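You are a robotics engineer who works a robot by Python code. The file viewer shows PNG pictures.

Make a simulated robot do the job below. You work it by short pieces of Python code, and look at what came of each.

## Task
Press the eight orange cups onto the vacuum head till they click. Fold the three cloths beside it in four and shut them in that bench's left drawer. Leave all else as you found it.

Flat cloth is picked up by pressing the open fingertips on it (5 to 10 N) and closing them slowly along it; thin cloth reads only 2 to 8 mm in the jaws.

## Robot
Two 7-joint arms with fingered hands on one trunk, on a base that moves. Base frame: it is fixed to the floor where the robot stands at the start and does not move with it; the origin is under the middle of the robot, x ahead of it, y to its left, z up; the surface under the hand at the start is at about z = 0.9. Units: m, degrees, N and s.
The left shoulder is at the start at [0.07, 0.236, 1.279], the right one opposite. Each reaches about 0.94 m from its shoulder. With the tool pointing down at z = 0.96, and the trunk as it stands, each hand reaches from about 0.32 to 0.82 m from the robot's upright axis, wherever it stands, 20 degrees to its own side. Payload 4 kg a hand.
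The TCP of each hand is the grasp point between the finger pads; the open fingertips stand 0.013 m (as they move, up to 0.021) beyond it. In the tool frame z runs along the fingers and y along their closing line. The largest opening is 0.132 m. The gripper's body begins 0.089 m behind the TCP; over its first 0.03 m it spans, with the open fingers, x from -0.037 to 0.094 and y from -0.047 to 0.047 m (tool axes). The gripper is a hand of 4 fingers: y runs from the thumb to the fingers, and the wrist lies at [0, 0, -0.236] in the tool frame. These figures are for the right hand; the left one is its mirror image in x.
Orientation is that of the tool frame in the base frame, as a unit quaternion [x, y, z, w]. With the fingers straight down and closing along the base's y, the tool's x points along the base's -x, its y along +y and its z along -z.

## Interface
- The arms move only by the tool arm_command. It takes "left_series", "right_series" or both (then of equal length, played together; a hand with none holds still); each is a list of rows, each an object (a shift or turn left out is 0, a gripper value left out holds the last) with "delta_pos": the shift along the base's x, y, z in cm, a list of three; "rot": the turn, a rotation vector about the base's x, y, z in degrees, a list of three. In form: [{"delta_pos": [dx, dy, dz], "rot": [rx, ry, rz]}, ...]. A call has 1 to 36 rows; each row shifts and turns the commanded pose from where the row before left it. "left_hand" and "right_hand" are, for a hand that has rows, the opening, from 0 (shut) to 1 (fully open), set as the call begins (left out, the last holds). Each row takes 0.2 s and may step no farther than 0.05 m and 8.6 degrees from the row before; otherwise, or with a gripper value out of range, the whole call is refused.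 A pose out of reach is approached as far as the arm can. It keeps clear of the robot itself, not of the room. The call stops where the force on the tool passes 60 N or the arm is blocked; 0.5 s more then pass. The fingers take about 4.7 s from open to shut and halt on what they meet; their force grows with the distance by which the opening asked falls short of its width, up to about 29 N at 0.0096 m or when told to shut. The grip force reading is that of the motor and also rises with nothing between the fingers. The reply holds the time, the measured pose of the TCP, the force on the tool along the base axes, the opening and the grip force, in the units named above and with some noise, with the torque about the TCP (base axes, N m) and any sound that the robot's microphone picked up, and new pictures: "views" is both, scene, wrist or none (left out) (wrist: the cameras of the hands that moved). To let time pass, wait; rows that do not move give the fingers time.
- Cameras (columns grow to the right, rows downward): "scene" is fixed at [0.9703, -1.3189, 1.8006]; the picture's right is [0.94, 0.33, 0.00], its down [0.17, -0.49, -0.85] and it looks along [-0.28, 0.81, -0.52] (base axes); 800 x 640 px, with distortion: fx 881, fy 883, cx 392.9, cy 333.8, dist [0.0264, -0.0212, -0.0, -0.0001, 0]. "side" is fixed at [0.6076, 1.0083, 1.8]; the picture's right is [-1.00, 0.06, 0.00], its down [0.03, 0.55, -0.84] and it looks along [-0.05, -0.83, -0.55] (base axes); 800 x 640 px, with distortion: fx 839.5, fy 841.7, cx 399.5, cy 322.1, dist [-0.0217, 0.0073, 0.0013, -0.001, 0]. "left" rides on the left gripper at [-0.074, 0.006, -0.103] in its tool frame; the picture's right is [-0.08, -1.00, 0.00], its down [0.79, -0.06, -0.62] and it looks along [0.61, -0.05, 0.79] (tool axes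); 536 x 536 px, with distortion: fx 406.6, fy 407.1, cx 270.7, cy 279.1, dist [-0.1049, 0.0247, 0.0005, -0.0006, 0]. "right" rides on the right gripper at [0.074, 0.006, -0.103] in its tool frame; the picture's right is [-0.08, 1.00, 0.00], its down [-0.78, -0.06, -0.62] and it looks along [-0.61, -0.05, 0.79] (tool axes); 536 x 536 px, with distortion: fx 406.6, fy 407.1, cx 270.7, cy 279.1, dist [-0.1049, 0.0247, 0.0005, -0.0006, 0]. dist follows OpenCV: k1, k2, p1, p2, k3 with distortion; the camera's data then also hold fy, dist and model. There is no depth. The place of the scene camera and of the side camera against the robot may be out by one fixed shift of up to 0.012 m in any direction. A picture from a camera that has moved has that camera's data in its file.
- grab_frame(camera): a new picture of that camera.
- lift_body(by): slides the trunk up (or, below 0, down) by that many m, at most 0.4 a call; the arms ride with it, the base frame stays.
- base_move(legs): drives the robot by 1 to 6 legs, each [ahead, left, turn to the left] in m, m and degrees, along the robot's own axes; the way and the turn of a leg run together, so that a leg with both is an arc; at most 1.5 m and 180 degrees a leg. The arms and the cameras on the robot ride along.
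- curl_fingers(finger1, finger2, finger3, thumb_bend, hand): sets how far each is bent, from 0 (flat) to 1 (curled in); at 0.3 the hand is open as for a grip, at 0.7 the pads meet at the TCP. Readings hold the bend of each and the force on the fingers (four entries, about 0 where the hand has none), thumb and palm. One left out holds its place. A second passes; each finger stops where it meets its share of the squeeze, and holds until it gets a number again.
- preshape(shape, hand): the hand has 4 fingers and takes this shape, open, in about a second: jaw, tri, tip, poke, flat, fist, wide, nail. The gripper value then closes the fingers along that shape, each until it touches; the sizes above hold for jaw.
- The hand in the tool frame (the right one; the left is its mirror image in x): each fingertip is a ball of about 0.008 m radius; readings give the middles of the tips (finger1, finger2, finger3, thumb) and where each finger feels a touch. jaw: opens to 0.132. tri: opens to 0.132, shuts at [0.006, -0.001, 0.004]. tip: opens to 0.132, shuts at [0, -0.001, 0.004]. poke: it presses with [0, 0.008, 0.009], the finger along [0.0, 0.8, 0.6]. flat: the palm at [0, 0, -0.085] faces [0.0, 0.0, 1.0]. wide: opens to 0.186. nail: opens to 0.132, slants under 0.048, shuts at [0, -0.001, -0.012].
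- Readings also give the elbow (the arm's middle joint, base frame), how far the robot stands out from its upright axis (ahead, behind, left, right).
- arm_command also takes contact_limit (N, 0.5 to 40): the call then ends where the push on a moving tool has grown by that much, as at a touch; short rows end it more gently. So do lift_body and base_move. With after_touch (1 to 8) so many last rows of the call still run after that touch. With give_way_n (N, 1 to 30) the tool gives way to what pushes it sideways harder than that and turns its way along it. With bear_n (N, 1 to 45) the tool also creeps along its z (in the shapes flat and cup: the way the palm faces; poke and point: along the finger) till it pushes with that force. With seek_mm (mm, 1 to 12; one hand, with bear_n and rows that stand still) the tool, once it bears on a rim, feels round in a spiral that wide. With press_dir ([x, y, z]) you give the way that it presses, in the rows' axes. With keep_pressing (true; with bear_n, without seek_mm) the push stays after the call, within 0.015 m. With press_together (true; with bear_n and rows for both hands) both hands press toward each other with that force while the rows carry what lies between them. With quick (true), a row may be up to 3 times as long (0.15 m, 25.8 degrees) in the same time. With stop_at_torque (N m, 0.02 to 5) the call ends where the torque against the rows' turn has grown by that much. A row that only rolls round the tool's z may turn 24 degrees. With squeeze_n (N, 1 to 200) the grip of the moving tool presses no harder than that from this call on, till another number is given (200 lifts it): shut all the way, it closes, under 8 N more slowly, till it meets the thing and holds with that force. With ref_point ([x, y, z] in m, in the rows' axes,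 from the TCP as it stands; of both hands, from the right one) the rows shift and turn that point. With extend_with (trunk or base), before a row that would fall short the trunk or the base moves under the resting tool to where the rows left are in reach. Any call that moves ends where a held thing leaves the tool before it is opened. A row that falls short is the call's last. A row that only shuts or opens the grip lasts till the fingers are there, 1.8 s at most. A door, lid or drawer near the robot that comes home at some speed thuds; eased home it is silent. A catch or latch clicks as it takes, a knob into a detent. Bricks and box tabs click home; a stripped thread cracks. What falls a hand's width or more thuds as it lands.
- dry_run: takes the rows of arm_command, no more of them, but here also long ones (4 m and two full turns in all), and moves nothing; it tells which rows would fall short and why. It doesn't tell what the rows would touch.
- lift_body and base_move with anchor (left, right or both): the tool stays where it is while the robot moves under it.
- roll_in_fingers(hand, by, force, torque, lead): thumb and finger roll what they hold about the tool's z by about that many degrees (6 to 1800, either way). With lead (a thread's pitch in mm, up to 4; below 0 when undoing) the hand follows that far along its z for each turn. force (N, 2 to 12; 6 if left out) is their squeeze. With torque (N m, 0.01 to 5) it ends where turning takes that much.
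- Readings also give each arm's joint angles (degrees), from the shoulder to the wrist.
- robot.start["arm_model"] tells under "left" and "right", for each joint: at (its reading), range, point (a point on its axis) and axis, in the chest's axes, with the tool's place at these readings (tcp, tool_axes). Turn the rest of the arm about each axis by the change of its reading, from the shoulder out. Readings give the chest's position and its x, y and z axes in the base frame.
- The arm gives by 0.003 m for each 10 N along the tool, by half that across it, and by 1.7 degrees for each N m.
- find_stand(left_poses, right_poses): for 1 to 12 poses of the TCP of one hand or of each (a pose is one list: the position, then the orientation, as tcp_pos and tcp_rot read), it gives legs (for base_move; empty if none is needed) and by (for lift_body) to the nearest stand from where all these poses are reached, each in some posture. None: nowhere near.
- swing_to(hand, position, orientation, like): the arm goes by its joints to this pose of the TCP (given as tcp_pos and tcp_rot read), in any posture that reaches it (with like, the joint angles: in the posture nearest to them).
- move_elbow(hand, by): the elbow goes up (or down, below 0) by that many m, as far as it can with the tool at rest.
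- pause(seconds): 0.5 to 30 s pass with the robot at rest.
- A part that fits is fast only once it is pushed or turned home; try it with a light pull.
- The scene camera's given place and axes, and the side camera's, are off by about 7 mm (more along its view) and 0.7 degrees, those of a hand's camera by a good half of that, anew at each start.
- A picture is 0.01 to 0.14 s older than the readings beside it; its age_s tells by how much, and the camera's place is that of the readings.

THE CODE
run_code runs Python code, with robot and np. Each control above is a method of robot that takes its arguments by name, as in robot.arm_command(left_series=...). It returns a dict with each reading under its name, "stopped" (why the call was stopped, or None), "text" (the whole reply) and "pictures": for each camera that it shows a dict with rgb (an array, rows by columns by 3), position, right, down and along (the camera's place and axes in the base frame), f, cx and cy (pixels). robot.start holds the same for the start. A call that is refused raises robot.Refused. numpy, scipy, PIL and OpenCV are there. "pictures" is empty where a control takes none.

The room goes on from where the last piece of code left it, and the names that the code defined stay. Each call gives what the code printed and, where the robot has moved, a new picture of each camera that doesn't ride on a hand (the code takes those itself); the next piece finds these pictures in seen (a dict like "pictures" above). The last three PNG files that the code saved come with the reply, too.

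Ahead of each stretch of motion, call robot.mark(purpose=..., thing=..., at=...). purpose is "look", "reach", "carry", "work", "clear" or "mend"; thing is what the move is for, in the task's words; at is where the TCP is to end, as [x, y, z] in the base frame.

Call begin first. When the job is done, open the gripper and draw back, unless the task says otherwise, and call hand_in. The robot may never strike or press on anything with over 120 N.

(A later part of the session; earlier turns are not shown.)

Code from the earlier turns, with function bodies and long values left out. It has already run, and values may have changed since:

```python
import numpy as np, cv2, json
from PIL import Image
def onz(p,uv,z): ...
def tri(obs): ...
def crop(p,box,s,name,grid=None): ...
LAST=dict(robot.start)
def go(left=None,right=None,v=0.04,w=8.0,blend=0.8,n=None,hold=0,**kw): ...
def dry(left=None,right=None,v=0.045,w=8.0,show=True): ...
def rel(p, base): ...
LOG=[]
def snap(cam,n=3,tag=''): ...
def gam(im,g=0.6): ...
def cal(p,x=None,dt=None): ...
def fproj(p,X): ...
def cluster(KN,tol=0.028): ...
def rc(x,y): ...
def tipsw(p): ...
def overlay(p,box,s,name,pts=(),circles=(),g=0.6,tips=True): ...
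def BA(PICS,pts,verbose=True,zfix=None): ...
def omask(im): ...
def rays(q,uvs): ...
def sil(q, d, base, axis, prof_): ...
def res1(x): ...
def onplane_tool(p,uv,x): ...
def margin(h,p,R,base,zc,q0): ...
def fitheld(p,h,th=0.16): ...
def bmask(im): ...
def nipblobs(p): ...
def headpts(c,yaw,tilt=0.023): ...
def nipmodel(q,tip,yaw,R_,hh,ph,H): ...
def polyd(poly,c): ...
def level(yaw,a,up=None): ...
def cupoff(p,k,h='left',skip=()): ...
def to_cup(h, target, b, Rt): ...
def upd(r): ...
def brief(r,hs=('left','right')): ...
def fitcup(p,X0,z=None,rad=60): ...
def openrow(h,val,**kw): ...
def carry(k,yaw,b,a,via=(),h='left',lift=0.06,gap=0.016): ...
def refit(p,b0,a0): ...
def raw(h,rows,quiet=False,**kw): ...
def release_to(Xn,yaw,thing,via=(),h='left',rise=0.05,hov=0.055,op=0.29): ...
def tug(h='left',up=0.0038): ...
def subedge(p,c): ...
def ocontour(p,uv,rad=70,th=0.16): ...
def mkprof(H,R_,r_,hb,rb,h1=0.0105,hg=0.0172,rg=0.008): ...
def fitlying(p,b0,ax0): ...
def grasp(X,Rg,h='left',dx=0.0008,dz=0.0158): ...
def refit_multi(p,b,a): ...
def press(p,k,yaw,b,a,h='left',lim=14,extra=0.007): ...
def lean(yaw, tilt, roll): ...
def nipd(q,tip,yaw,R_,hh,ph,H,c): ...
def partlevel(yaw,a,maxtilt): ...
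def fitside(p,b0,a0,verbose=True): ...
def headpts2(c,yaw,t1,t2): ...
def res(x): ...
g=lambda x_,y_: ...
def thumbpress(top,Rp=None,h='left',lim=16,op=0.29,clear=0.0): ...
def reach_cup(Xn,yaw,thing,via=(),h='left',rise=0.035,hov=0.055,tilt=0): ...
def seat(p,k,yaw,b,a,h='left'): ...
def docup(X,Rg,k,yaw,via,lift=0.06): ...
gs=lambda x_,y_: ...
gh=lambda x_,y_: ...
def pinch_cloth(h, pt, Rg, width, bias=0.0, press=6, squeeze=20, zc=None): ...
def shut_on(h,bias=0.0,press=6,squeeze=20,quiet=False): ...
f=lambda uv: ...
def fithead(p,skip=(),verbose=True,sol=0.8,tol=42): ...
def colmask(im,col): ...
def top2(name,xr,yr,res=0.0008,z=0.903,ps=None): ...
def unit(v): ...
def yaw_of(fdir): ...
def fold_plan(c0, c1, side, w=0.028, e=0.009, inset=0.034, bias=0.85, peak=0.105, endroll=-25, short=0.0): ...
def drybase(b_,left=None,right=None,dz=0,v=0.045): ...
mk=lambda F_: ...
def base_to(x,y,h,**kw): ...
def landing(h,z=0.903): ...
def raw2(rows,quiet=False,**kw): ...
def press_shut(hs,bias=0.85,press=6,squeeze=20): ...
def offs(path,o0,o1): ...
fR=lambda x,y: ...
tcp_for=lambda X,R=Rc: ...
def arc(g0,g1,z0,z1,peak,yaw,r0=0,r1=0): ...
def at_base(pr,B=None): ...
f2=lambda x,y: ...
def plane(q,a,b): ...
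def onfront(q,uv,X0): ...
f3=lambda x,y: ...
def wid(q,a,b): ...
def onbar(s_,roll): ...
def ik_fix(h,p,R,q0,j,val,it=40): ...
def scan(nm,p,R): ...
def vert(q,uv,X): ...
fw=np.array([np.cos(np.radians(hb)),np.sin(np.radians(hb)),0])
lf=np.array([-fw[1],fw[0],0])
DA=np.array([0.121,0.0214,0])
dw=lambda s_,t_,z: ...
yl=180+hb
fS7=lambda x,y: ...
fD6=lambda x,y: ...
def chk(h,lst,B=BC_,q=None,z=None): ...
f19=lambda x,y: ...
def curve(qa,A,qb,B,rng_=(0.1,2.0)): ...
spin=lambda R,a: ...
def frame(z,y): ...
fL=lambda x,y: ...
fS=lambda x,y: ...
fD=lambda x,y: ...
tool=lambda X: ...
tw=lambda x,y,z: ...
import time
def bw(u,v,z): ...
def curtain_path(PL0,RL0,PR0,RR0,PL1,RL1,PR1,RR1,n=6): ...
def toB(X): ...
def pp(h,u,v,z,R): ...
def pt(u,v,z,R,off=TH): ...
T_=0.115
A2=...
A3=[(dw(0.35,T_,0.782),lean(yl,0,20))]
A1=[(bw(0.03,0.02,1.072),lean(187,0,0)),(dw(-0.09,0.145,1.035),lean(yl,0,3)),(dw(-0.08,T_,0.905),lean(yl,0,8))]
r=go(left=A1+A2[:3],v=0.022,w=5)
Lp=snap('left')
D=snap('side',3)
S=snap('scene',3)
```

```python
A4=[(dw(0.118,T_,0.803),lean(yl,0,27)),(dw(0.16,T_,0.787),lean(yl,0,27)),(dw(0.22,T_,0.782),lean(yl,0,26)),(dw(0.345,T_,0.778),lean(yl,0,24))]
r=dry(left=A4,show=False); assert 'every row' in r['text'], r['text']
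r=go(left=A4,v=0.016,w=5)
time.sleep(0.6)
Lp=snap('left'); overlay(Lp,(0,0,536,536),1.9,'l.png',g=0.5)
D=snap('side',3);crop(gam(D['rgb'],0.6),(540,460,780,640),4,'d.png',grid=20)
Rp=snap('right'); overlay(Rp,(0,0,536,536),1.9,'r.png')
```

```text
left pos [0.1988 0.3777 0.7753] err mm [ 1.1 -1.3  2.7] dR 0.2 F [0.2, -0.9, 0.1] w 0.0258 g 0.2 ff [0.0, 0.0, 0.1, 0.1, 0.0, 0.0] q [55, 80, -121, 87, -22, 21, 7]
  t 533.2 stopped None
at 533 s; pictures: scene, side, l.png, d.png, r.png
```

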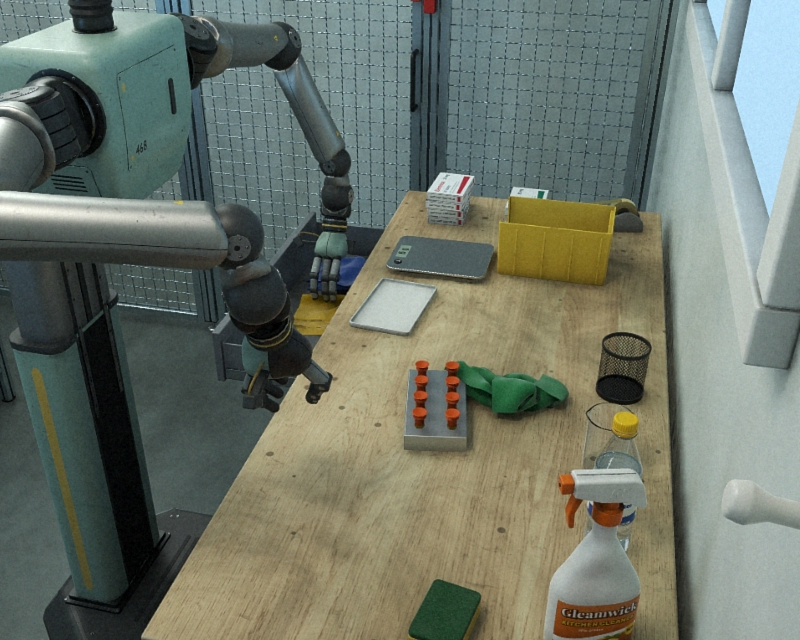

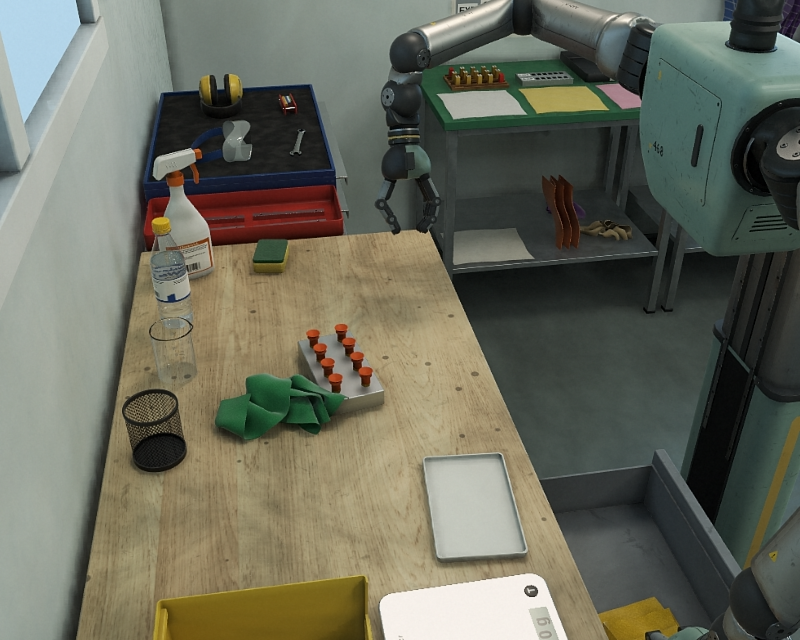

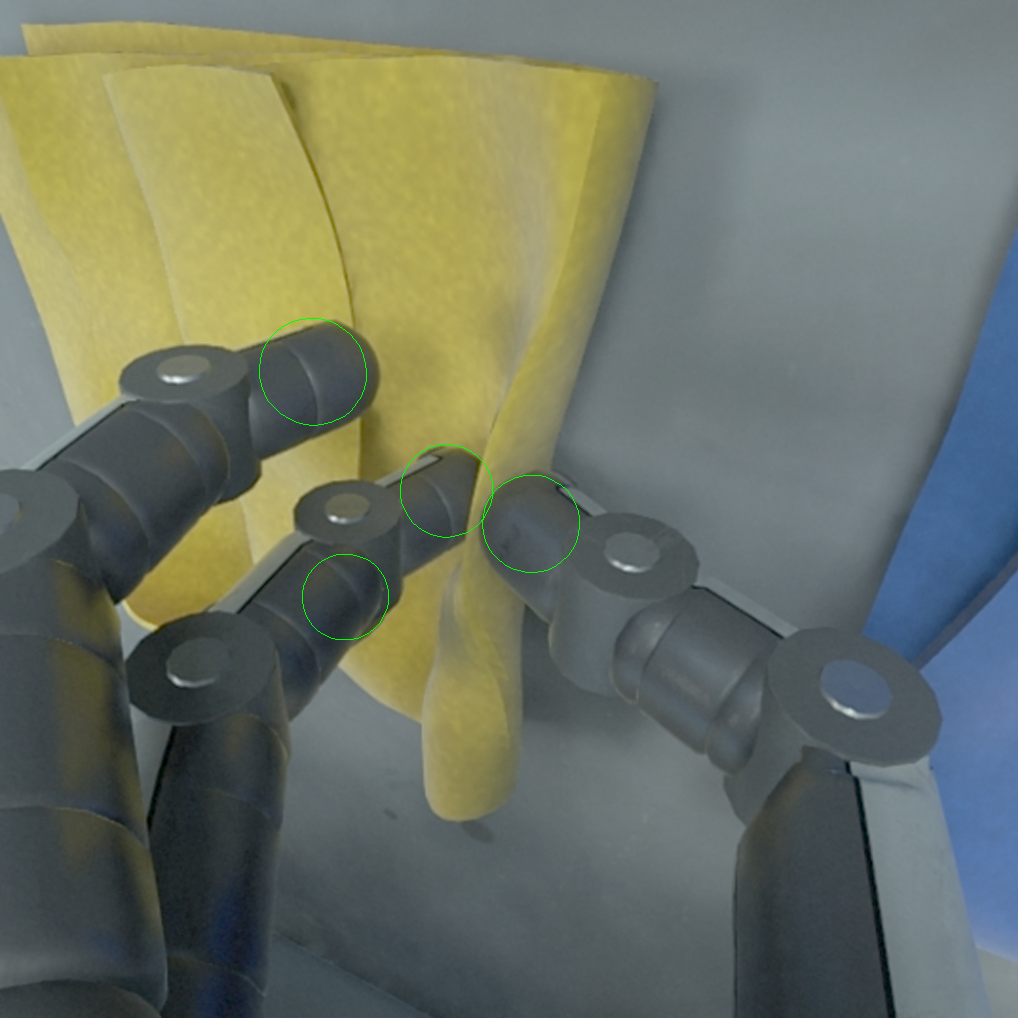

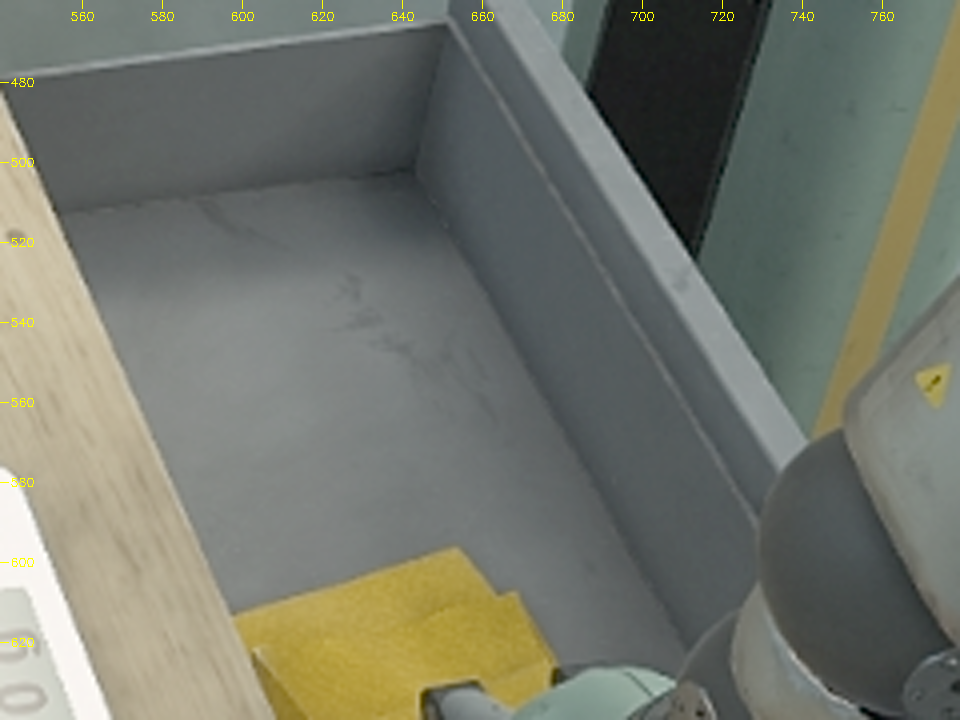

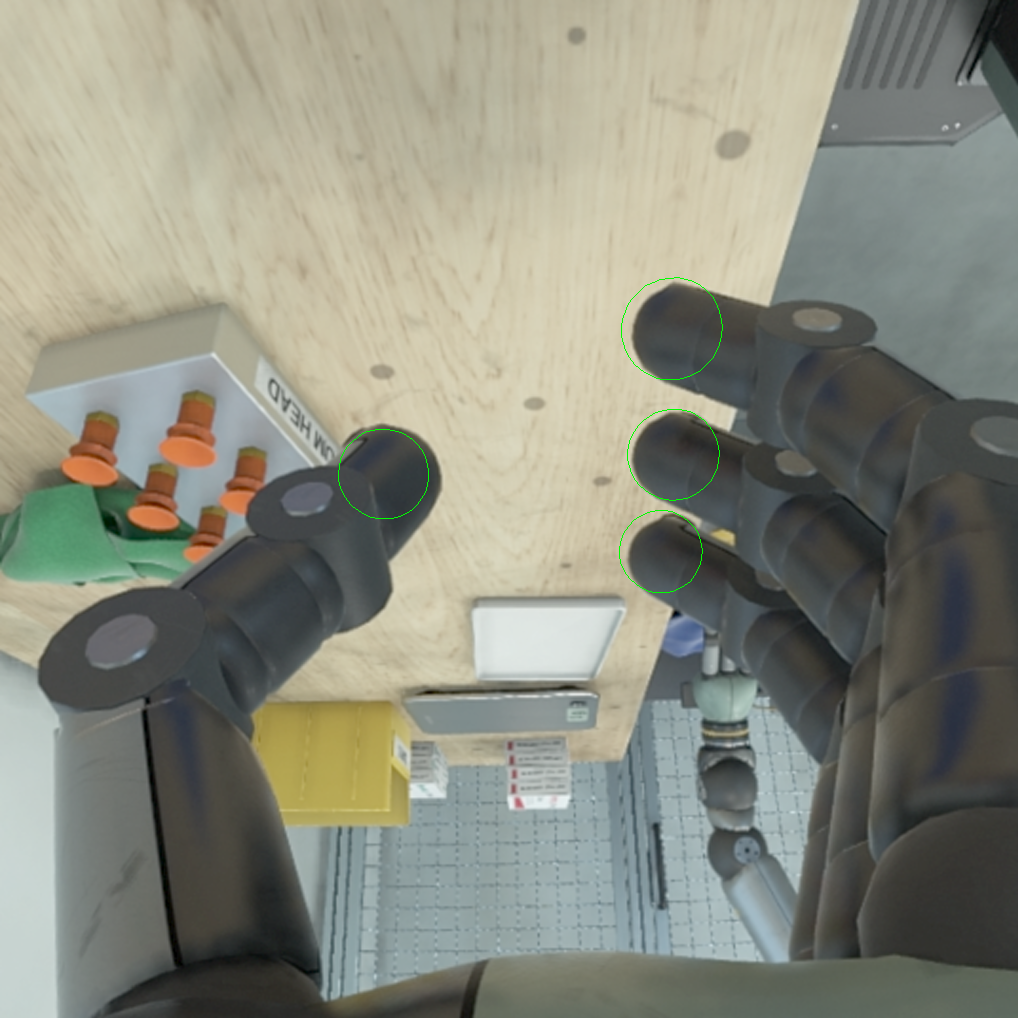

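```python
ql=cal(Lp); qd=cal(D)
def toD(X): d=np.array(X)-DA; return np.array([d@lf,d@fw,X[2]]).round(3)
for n,uv,z in [('hinge',(105,80),0.758),('hinge2',(250,560),0.758),('edge',(272,75),0.76),('edge2',(360,450),0.765),('bot',(23,25),0.752),('l2',(0,60),0.755),('spine',(657,82),0.775),('blue',(1018,240),0.752),('blue2',(870,625),0.752)]: print(n,toD(onz(ql,np.array(uv)/1.9,z)))
for uv in [(653.5,596),(598,613),(668.5,607.5),(603,622)]: print(toD(onz(qd,uv,0.753)))
S=snap('scene',3);crop(gam(S['rgb'],0.7),(270,240,390,350),7,'s.png',grid=20)
```

```text
hinge [0.254 0.059 0.758]
hinge2 [0.27  0.166 0.758]
edge [0.295 0.055 0.76 ]
edge2 [0.311 0.117 0.765]
bot [0.227 0.051 0.752]
l2 [0.222 0.057 0.755]
spine [0.36  0.047 0.775]
blue [0.406 0.061 0.752]
blue2 [0.409 0.13  0.752]
[0.193 0.069 0.753]
[0.208 0.163 0.753]
[0.217 0.056 0.753]
[0.224 0.162 0.753]
at 533 s; pictures: s.png
```

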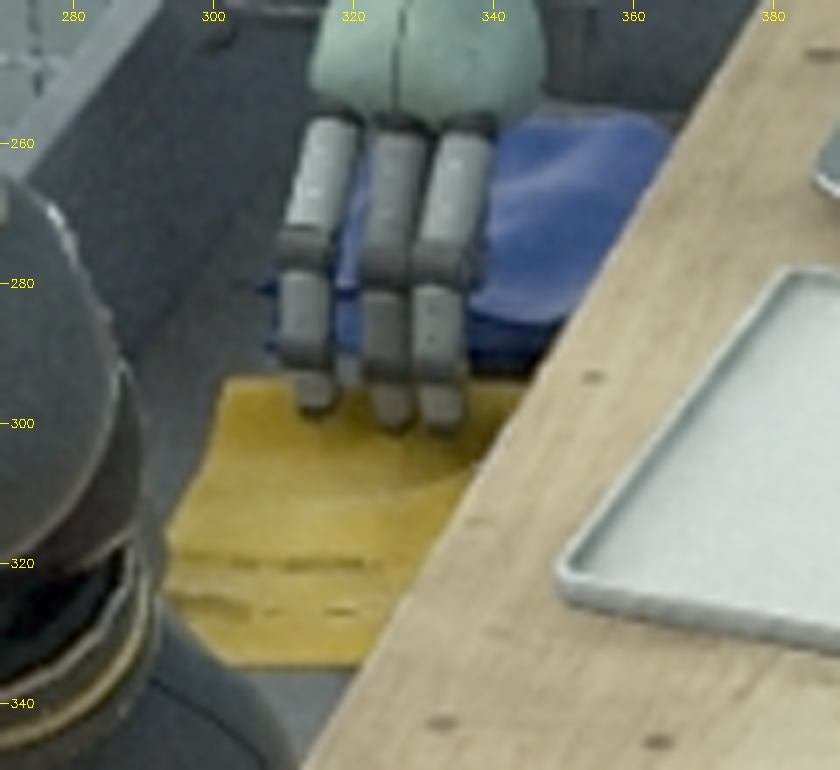

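```python
robot.mark(purpose='mend',thing='yellow cloth',at=list(dw(0.258,T_,0.872)))
M=[(dw(0.322,T_,0.82),lean(yl,0,20)),(dw(0.285,T_,0.858),lean(yl,0,14)),(dw(0.258,T_,0.872),lean(yl,0,10))]
r=dry(left=M,show=False); assert 'every row' in r['text'], r['text']
r=go(left=M,v=0.016,w=5)
time.sleep(0.6)
Lp=snap('left'); overlay(Lp,(0,0,536,536),1.9,'l.png',g=0.5)
S=snap('scene',3);crop(gam(S['rgb'],0.7),(260,240,380,350),7,'s.png',grid=20)
```

```text
left pos [0.2082 0.2908 0.8699] err mm [ 0.7 -0.9  2.1] dR 0.1 F [1.1, -0.7, 0.3] w 0.0255 g 0.0 ff [0.1, 0.0, 0.1, 0.0, 0.0, 0.0] q [64, 90, -112, 122, -43, -14, 21]
  t 535.8 stopped None
at 536 s; pictures: scene, side, l.png, s.png
```

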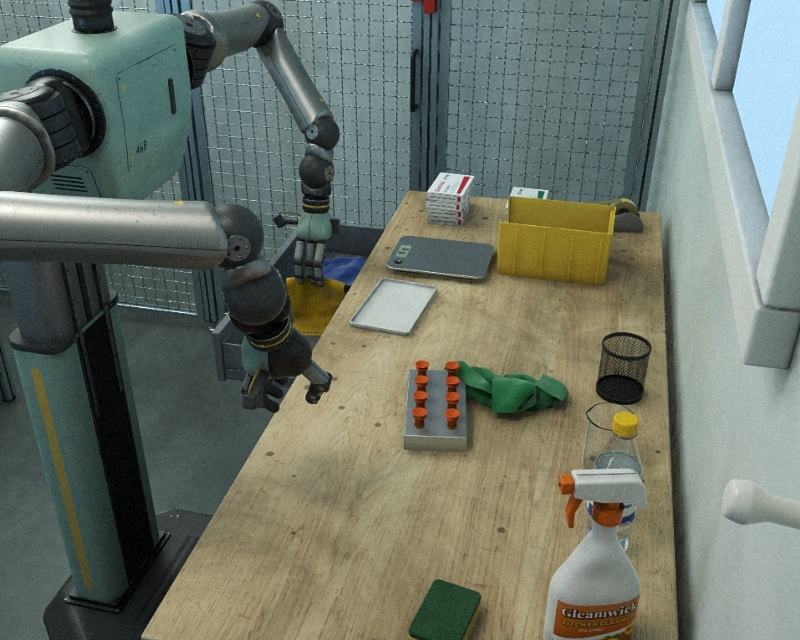

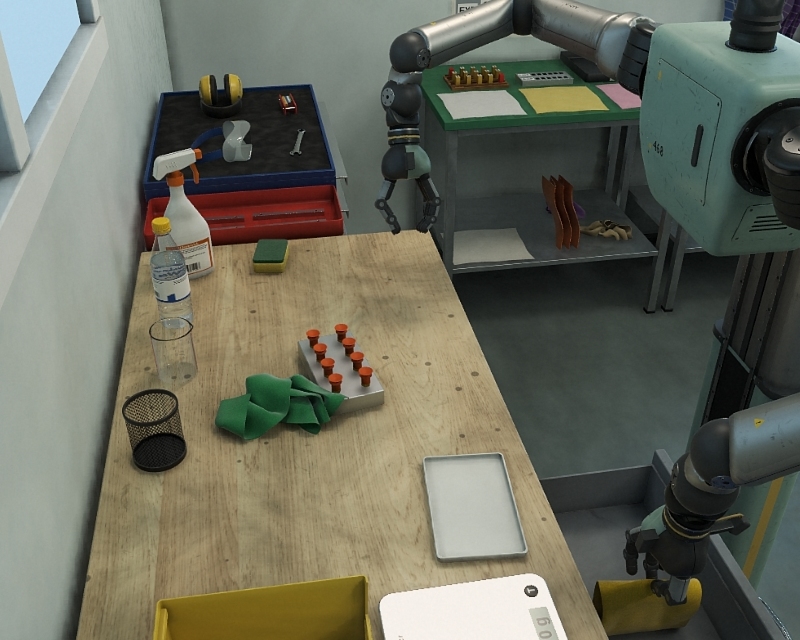

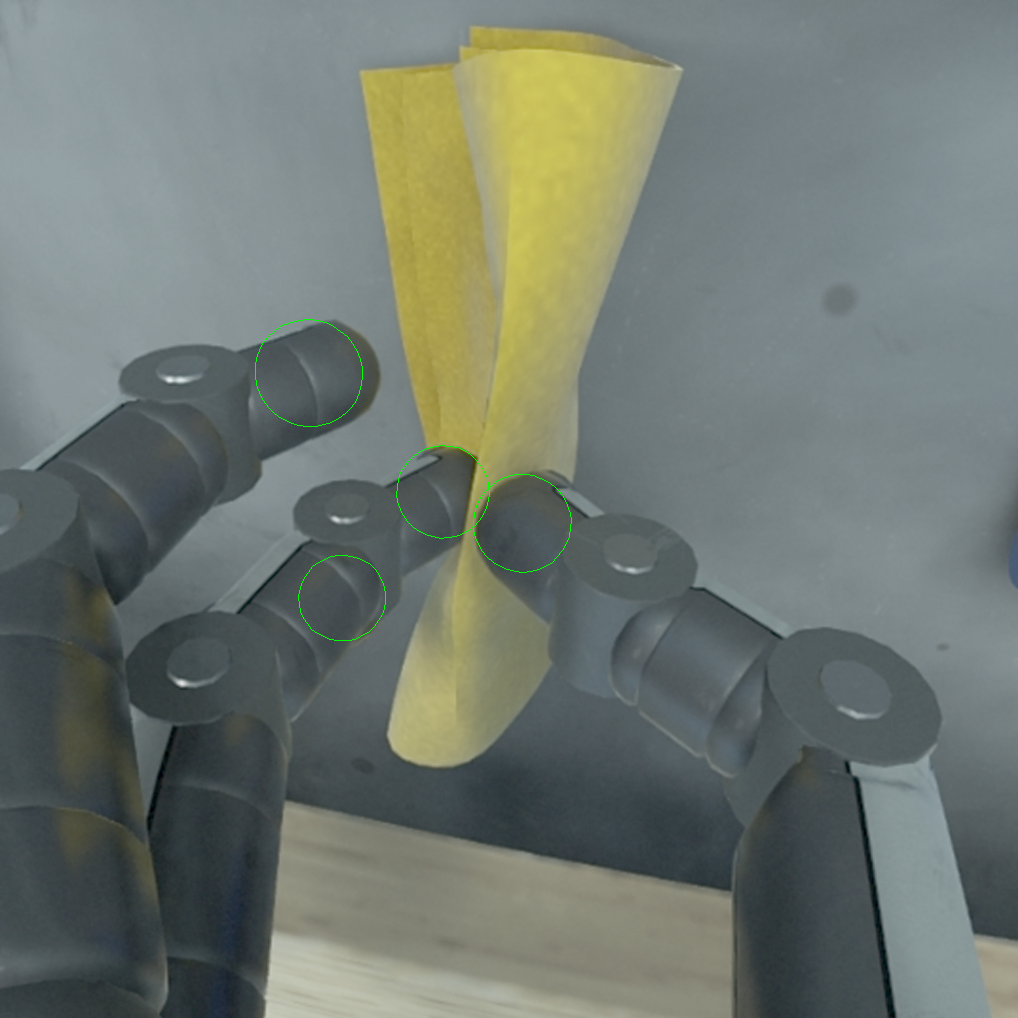

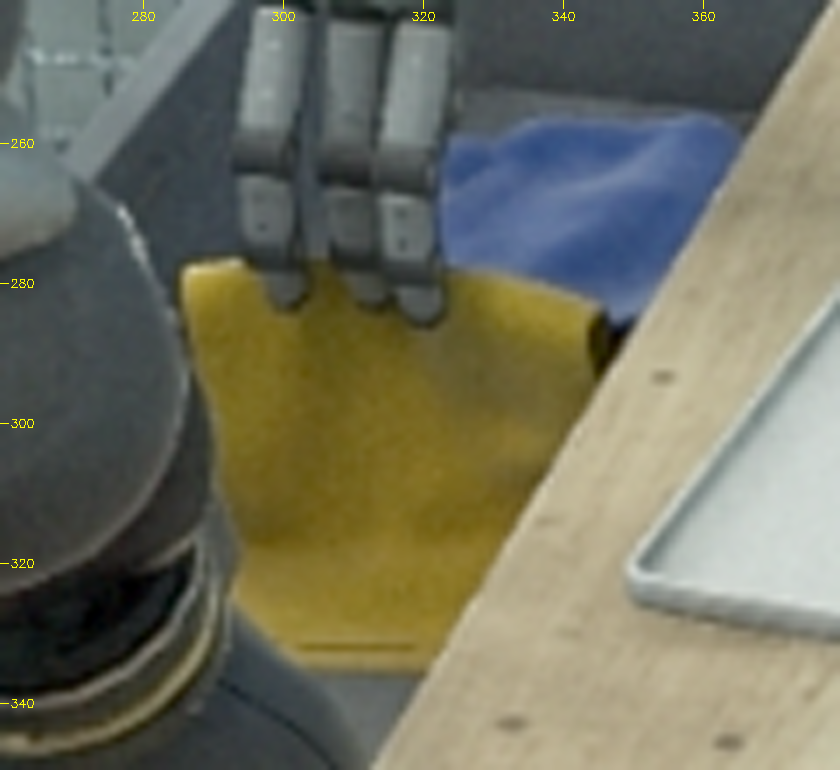

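```python
robot.mark(purpose='carry',thing='yellow cloth',at=list(dw(0.352,T_,0.777)))
M=[(dw(0.29,T_,0.853),lean(yl,0,15)),(dw(0.327,T_,0.815),lean(yl,0,21)),(dw(0.352,T_,0.778),lean(yl,0,26))]
r=dry(left=M,show=False); assert 'every row' in r['text'], r['text']
r=go(left=M,v=0.016,w=5)
time.sleep(0.5)
Lp=snap('left'); overlay(Lp,(0,0,536,536),1.9,'l.png',g=0.5)
S=snap('scene',3);crop(gam(S['rgb'],0.7),(260,240,380,350),7,'s.png',grid=20)
```

```text
left pos [0.1983 0.3845 0.7748] err mm [ 0.9 -1.1  3.2] dR 0.2 F [0.7, -0.8, 0.1] w 0.0255 g 0.0 ff [0.1, 0.0, 0.0, 0.1, 0.1, 0.0] q [55, 80, -122, 84, -20, 26, 7]
  t 538.9 stopped None
at 539 s; pictures: scene, side, l.png, s.png
```

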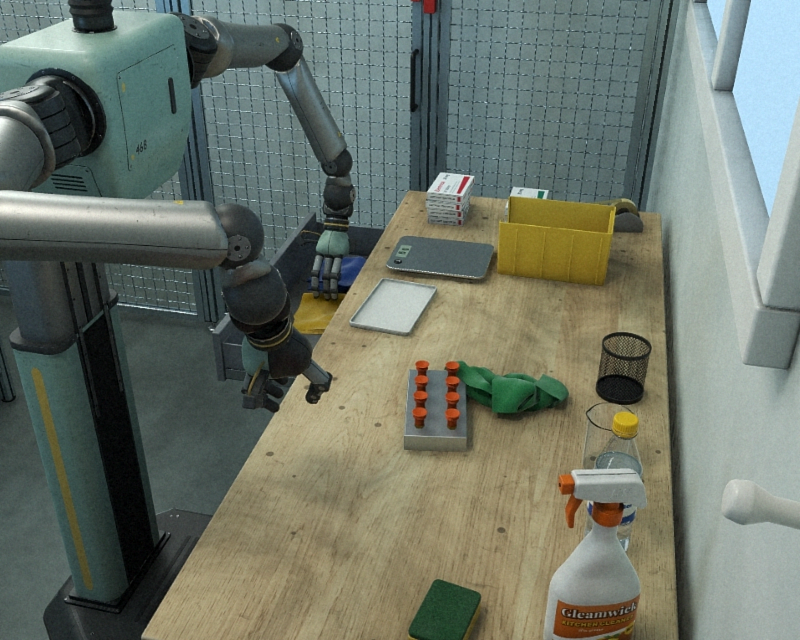

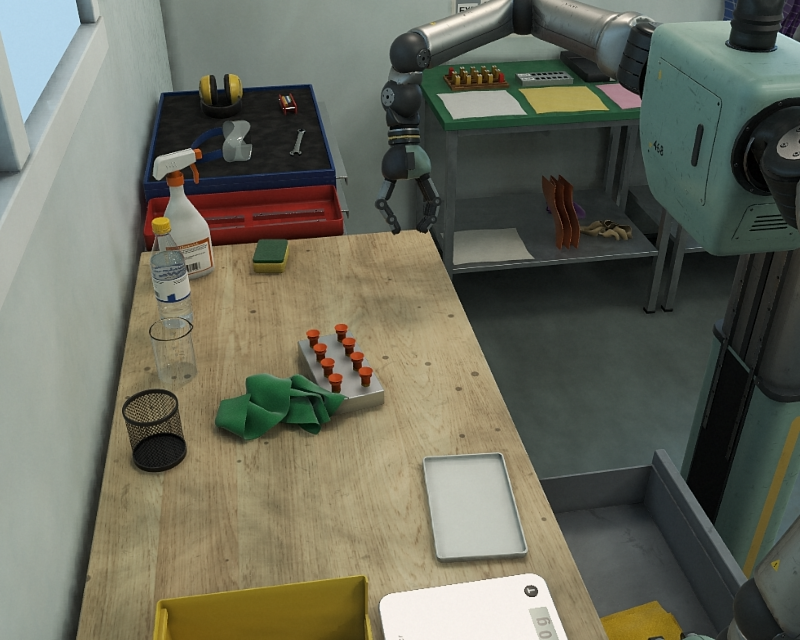

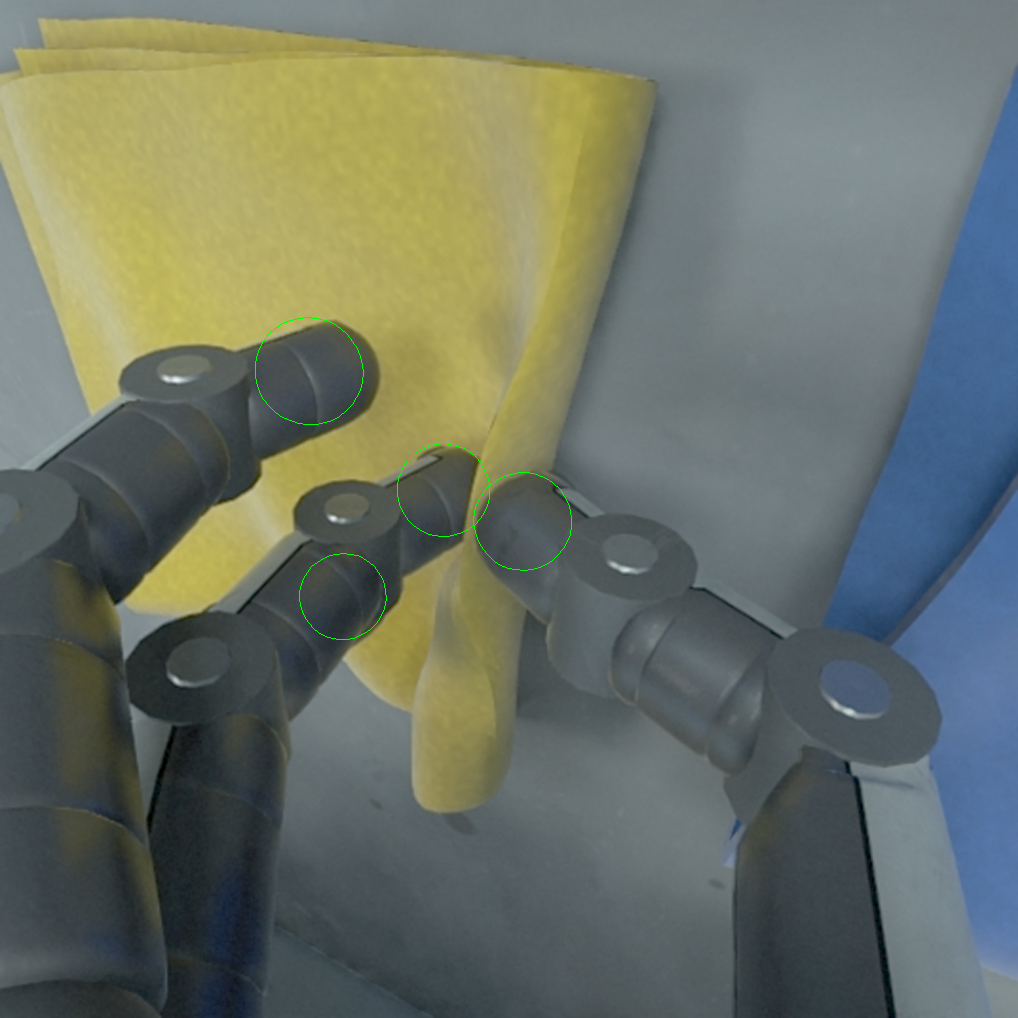

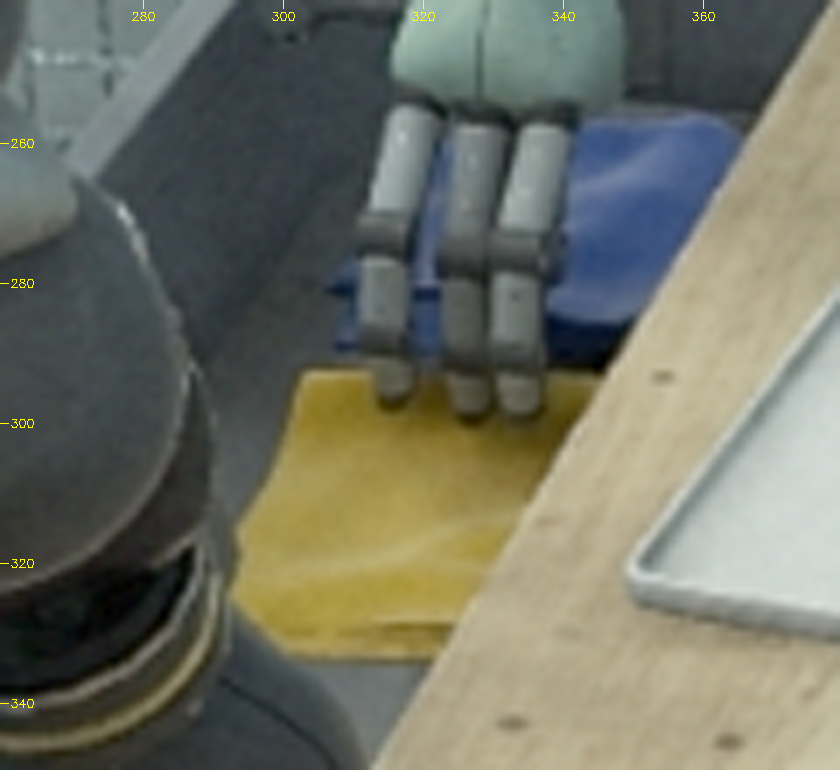

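```python
robot.mark(purpose='clear',thing='yellow cloth',at=list(dw(0.33,T_,0.87)))
r=go(left=[(dw(0.362,T_,0.786),lean(yl,0,18))],v=0.003,w=2.0,left_hand=0.24,quiet=True)
r=go(left=[(dw(0.385,T_,0.792),lean(yl,0,10)),(dw(0.385,T_,0.83),lean(yl,0,6)),(dw(0.32,T_,0.885),lean(yl,0,2))],v=0.018,w=5)
time.sleep(0.5)
Lp=snap('left'); overlay(Lp,(0,0,536,536),1.9,'l.png',g=0.5)
S=snap('scene',3);crop(gam(S['rgb'],0.7),(260,240,380,350),7,'s.png',grid=20)
```

```text
left pos [0.2017 0.3521 0.8822] err mm [ 0.8 -0.6  2.8] dR 0.1 F [1.1, -0.6, 0.3] w 0.0315 g 0.1 ff [0.0, 0.1, 0.1, 0.0, 0.1, 0.0] q [66, 94, -110, 120, -48, -17, 18]
  t 543.1 stopped None
at 543 s; pictures: scene, side, l.png, s.png
```

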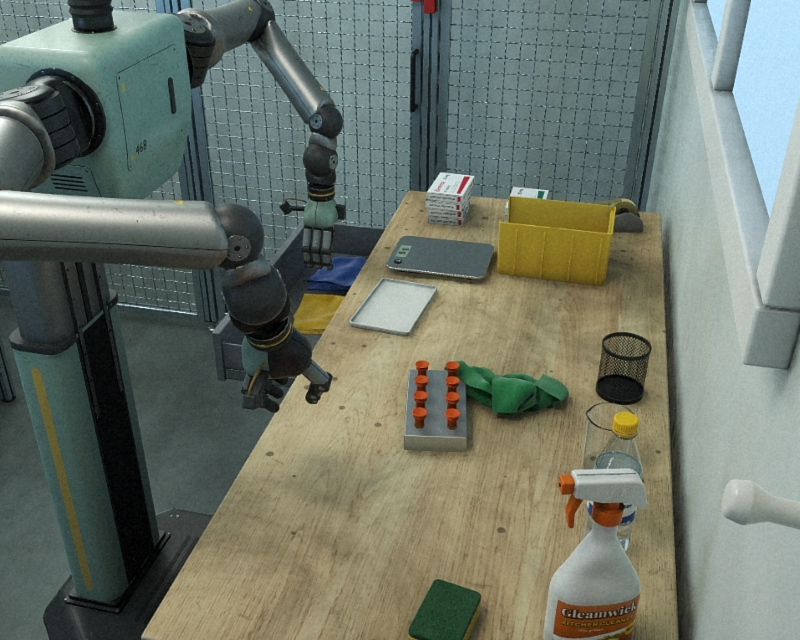

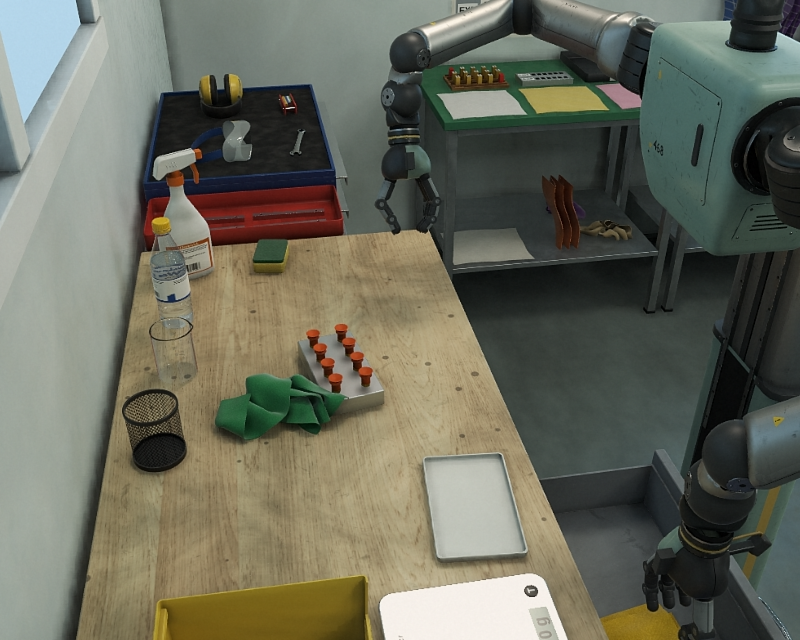

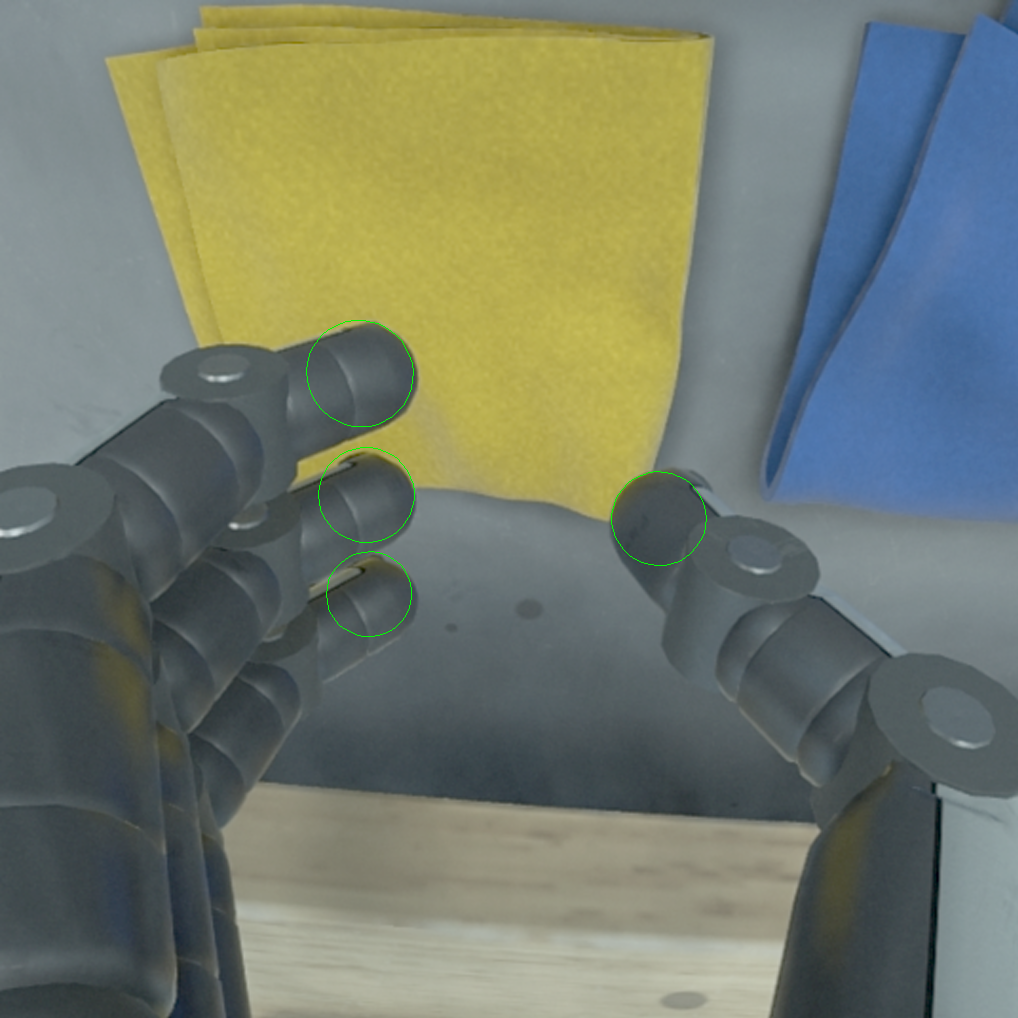

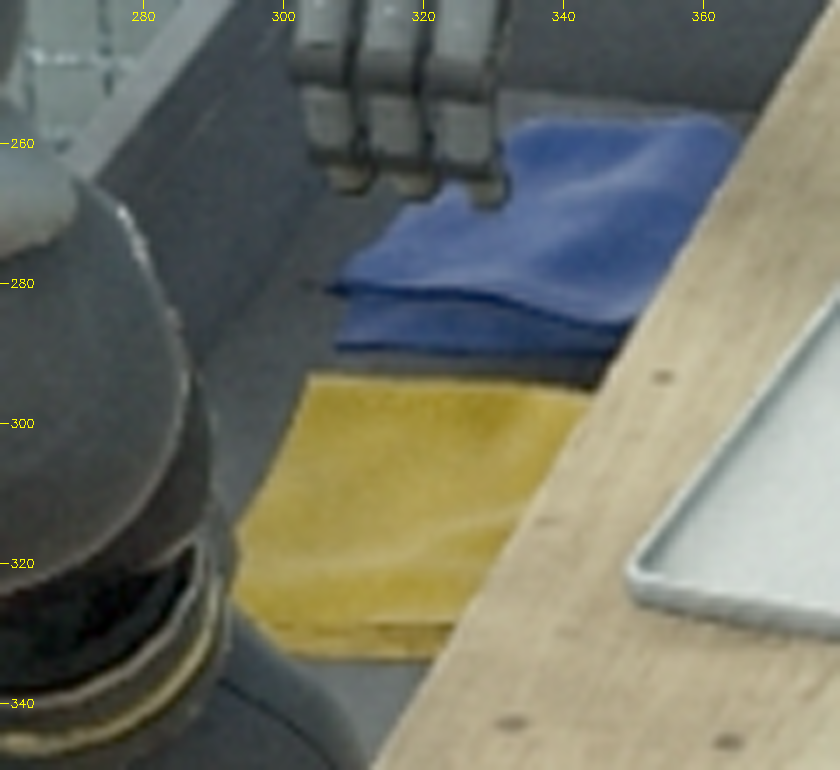

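```python
ql=cal(Lp)
for n,uv in [('c1',(200,8)),('c2',(195,30)),('c3',(160,62)),('c4',(106,59)),('spine',(712,38)),('spine2',(625,520))]: print(n,toD(onz(ql,np.array(uv)/1.9,0.754)))
S=snap('scene',6); D=snap('side',6)
crop(gam(S['rgb'],0.65),(430,345,580,430),7,'s.png',grid=20)
crop(gam(D['rgb'],0.6),(205,355,365,450),6.5,'d.png',grid=20)
Ls=[p for p in LOG if p['cam']=='left']
for i,p in enumerate(Ls[-22:]): 
    uv=fproj(cal(p),np.array([0.70,-0.06,0.92]))[0]; print(len(Ls)-22+i,uv.round(),p['tcp'][0].round(3))
```

```text
c1 [0.231 0.051 0.754]
c2 [0.229 0.056 0.754]
c3 [0.218 0.064 0.754]
c4 [0.203 0.064 0.754]
spine [0.365 0.05  0.754]
spine2 [0.365 0.206 0.754]
122 [-559224.  100835.] [ 0.452 -0.097  1.042]
123 [-14743.   2298.] [ 0.442 -0.124  1.041]
124 [-81095.  11522.] [ 0.433 -0.107  1.042]
125 [-81237.  11545.] [ 0.433 -0.107  1.042]
126 [562.  49.] [ 0.418 -0.026  1.236]
127 [562.  49.] [ 0.418 -0.026  1.236]
128 [586. 208.] [ 0.372 -0.024  1.165]
129 [514. 268.] [ 0.516 -0.01   1.044]
130 [658. 348.] [ 0.442 -0.008  0.926]
131 [667. 343.] [ 0.432 -0.009  0.927]
132 [761. 404.] [ 0.423 -0.01   0.925]
133 [1644.  576.] [ 0.351 -0.056  0.95 ]
134 [287. 534.] [ 0.482 -0.122  0.923]
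135 [287. 529.] [ 0.482 -0.122  0.927]
136 [312. 545.] [ 0.485 -0.139  0.916]
137 [297. 372.] [ 0.47  -0.139  1.079]
138 [297. 372.] [ 0.47  -0.14   1.079]
139 [ 23. 586.] [0.226 0.114 0.828]
140 [-173.  519.] [0.199 0.378 0.775]
141 [-121.  569.] [0.208 0.291 0.87 ]
142 [-164.  503.] [0.198 0.384 0.775]
143 [-217.  620.] [0.202 0.352 0.882]
at 543 s; pictures: s.png, d.png
```

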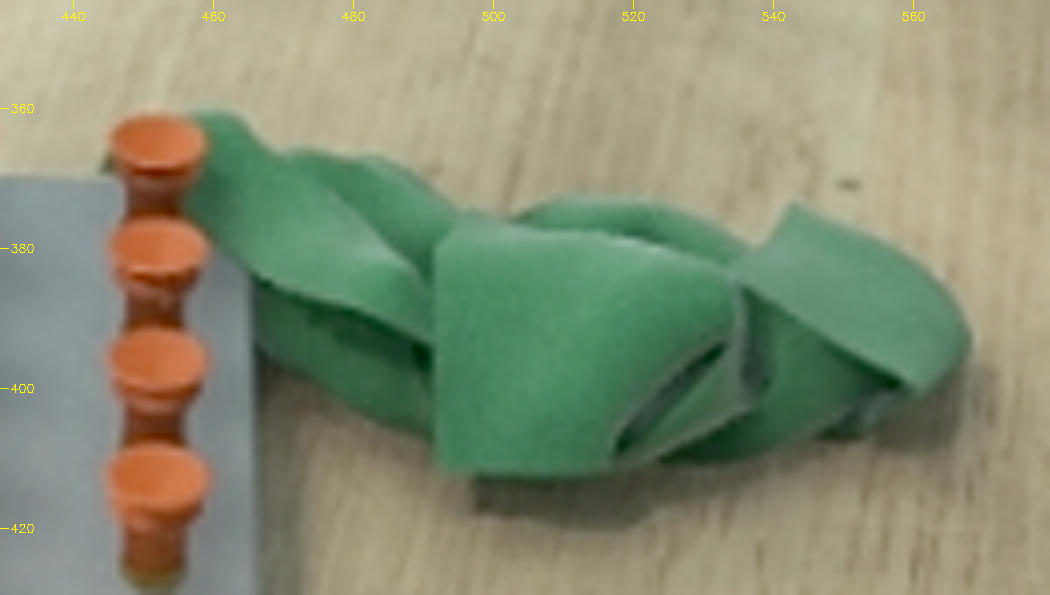

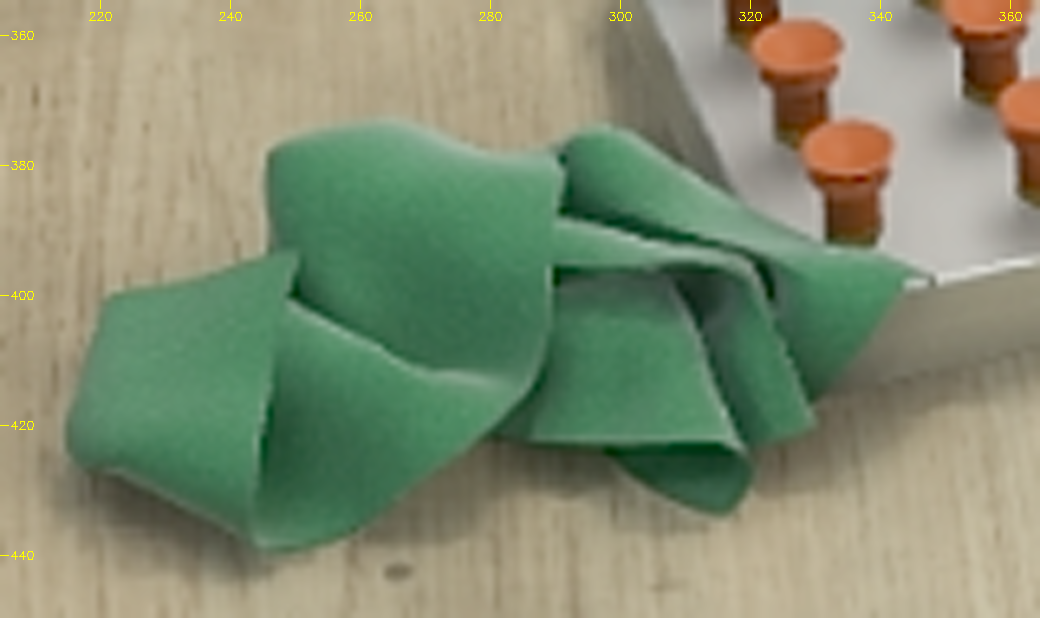

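```python
cands=[]
for i,p in enumerate(LOG):
    if p['cam'] not in('left','right'): continue
    hsv=cv2.cvtColor(p['rgb'],cv2.COLOR_RGB2HSV); m=(hsv[...,0]>55)&(hsv[...,0]<85)&(hsv[...,1]>80)
    q=cal(p); X=np.array([0.72,-0.07,0.92])
    if (X-q['position'])@q['along']<0.05: continue
    uv=fproj(q,X)[0]
    if 0<uv[0]<536 and 0<uv[1]<536: cands.append((int(m.sum()),i,p['cam'],p['tcp'][0].round(3).tolist()))
cands.sort(reverse=True); print(cands[:14])
ims=[cv2.resize(gam(LOG[c[1]]['rgb'],0.6),(400,400)) for c in cands[:9]]
Image.fromarray(np.vstack([np.hstack(ims[i*3:i*3+3]) for i in range(3)])).save('g.png')
```

```text
[(52646, 32, 'left', [0.655, -0.132, 0.982]), (27267, 70, 'left', [0.642, -0.085, 0.981]), (24906, 72, 'left', [0.641, -0.085, 0.954]), (24884, 82, 'left', [0.636, -0.158, 1.013]), (24846, 71, 'left', [0.641, -0.085, 0.954]), (24784, 73, 'left', [0.64, -0.086, 0.949]), (22675, 43, 'left', [0.696, 0.13, 0.955]), (19130, 74, 'left', [0.623, -0.102, 0.976]), (16177, 199, 'left', [0.584, 0.085, 1.098]), (12372, 19, 'left', [0.598, -0.014, 0.954]), (12237, 44, 'left', [0.693, 0.132, 0.918]), (11718, 272, 'left', [0.516, -0.01, 1.044]), (11382, 20, 'left', [0.598, -0.015, 0.915]), (10545, 3, 'right', [0.53, -0.164, 1.198])]
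at 543 s; pictures: g.png
```

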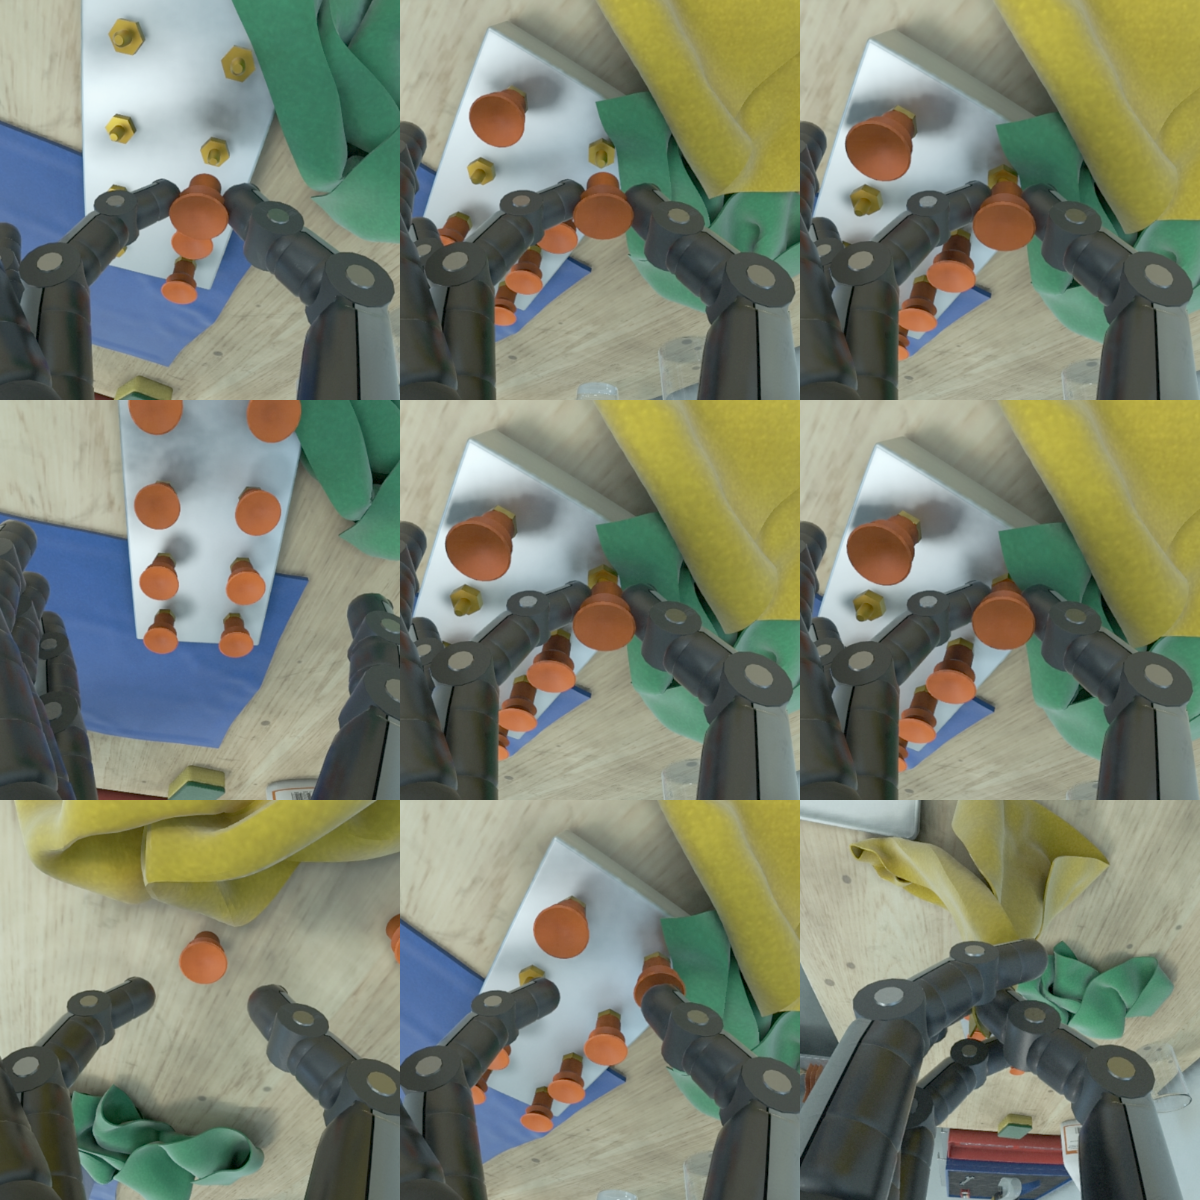

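```python
crop(gam(LOG[199]['rgb'],0.6),(290,170,520,340),4.5,'a.png',grid=20)
crop(gam(LOG[272]['rgb'],0.6),(396,170,536,400),4.5,'b.png',grid=20)
crop(gam(Ls[138]['rgb'],0.6),(190,340,360,470),6,'c.png',grid=20)
qs,qd=cal(S),cal(D)
print(tri([(qs,(543,374)),(qd,(243,439))]), tri([(qs,(561,400.5)),(qd,(221,400))]), tri([(qs,(535,384)),(qd,(250.5,393))]))
print(tri([(qs,(444,369)),(qd,(348,397))]))
print(tri([(qs,(491.5,412)),(qd,(290,377))]))
```

```text
(array([0.78713914, 0.00175891, 0.91422887]), [0.0016, 0.0016]) (array([ 0.83174338, -0.08486884,  0.92563439]), [0.0007, 0.0007]) (array([ 0.78256329, -0.077131  ,  0.94324493]), [0.0024, 0.0024])
(array([ 0.62115457, -0.06867597,  0.93253369]), [0.0003, 0.0003])
(array([ 0.72406956, -0.14712461,  0.91918617]), [0.004, 0.004])
at 543 s; pictures: a.png, b.png, c.png
```

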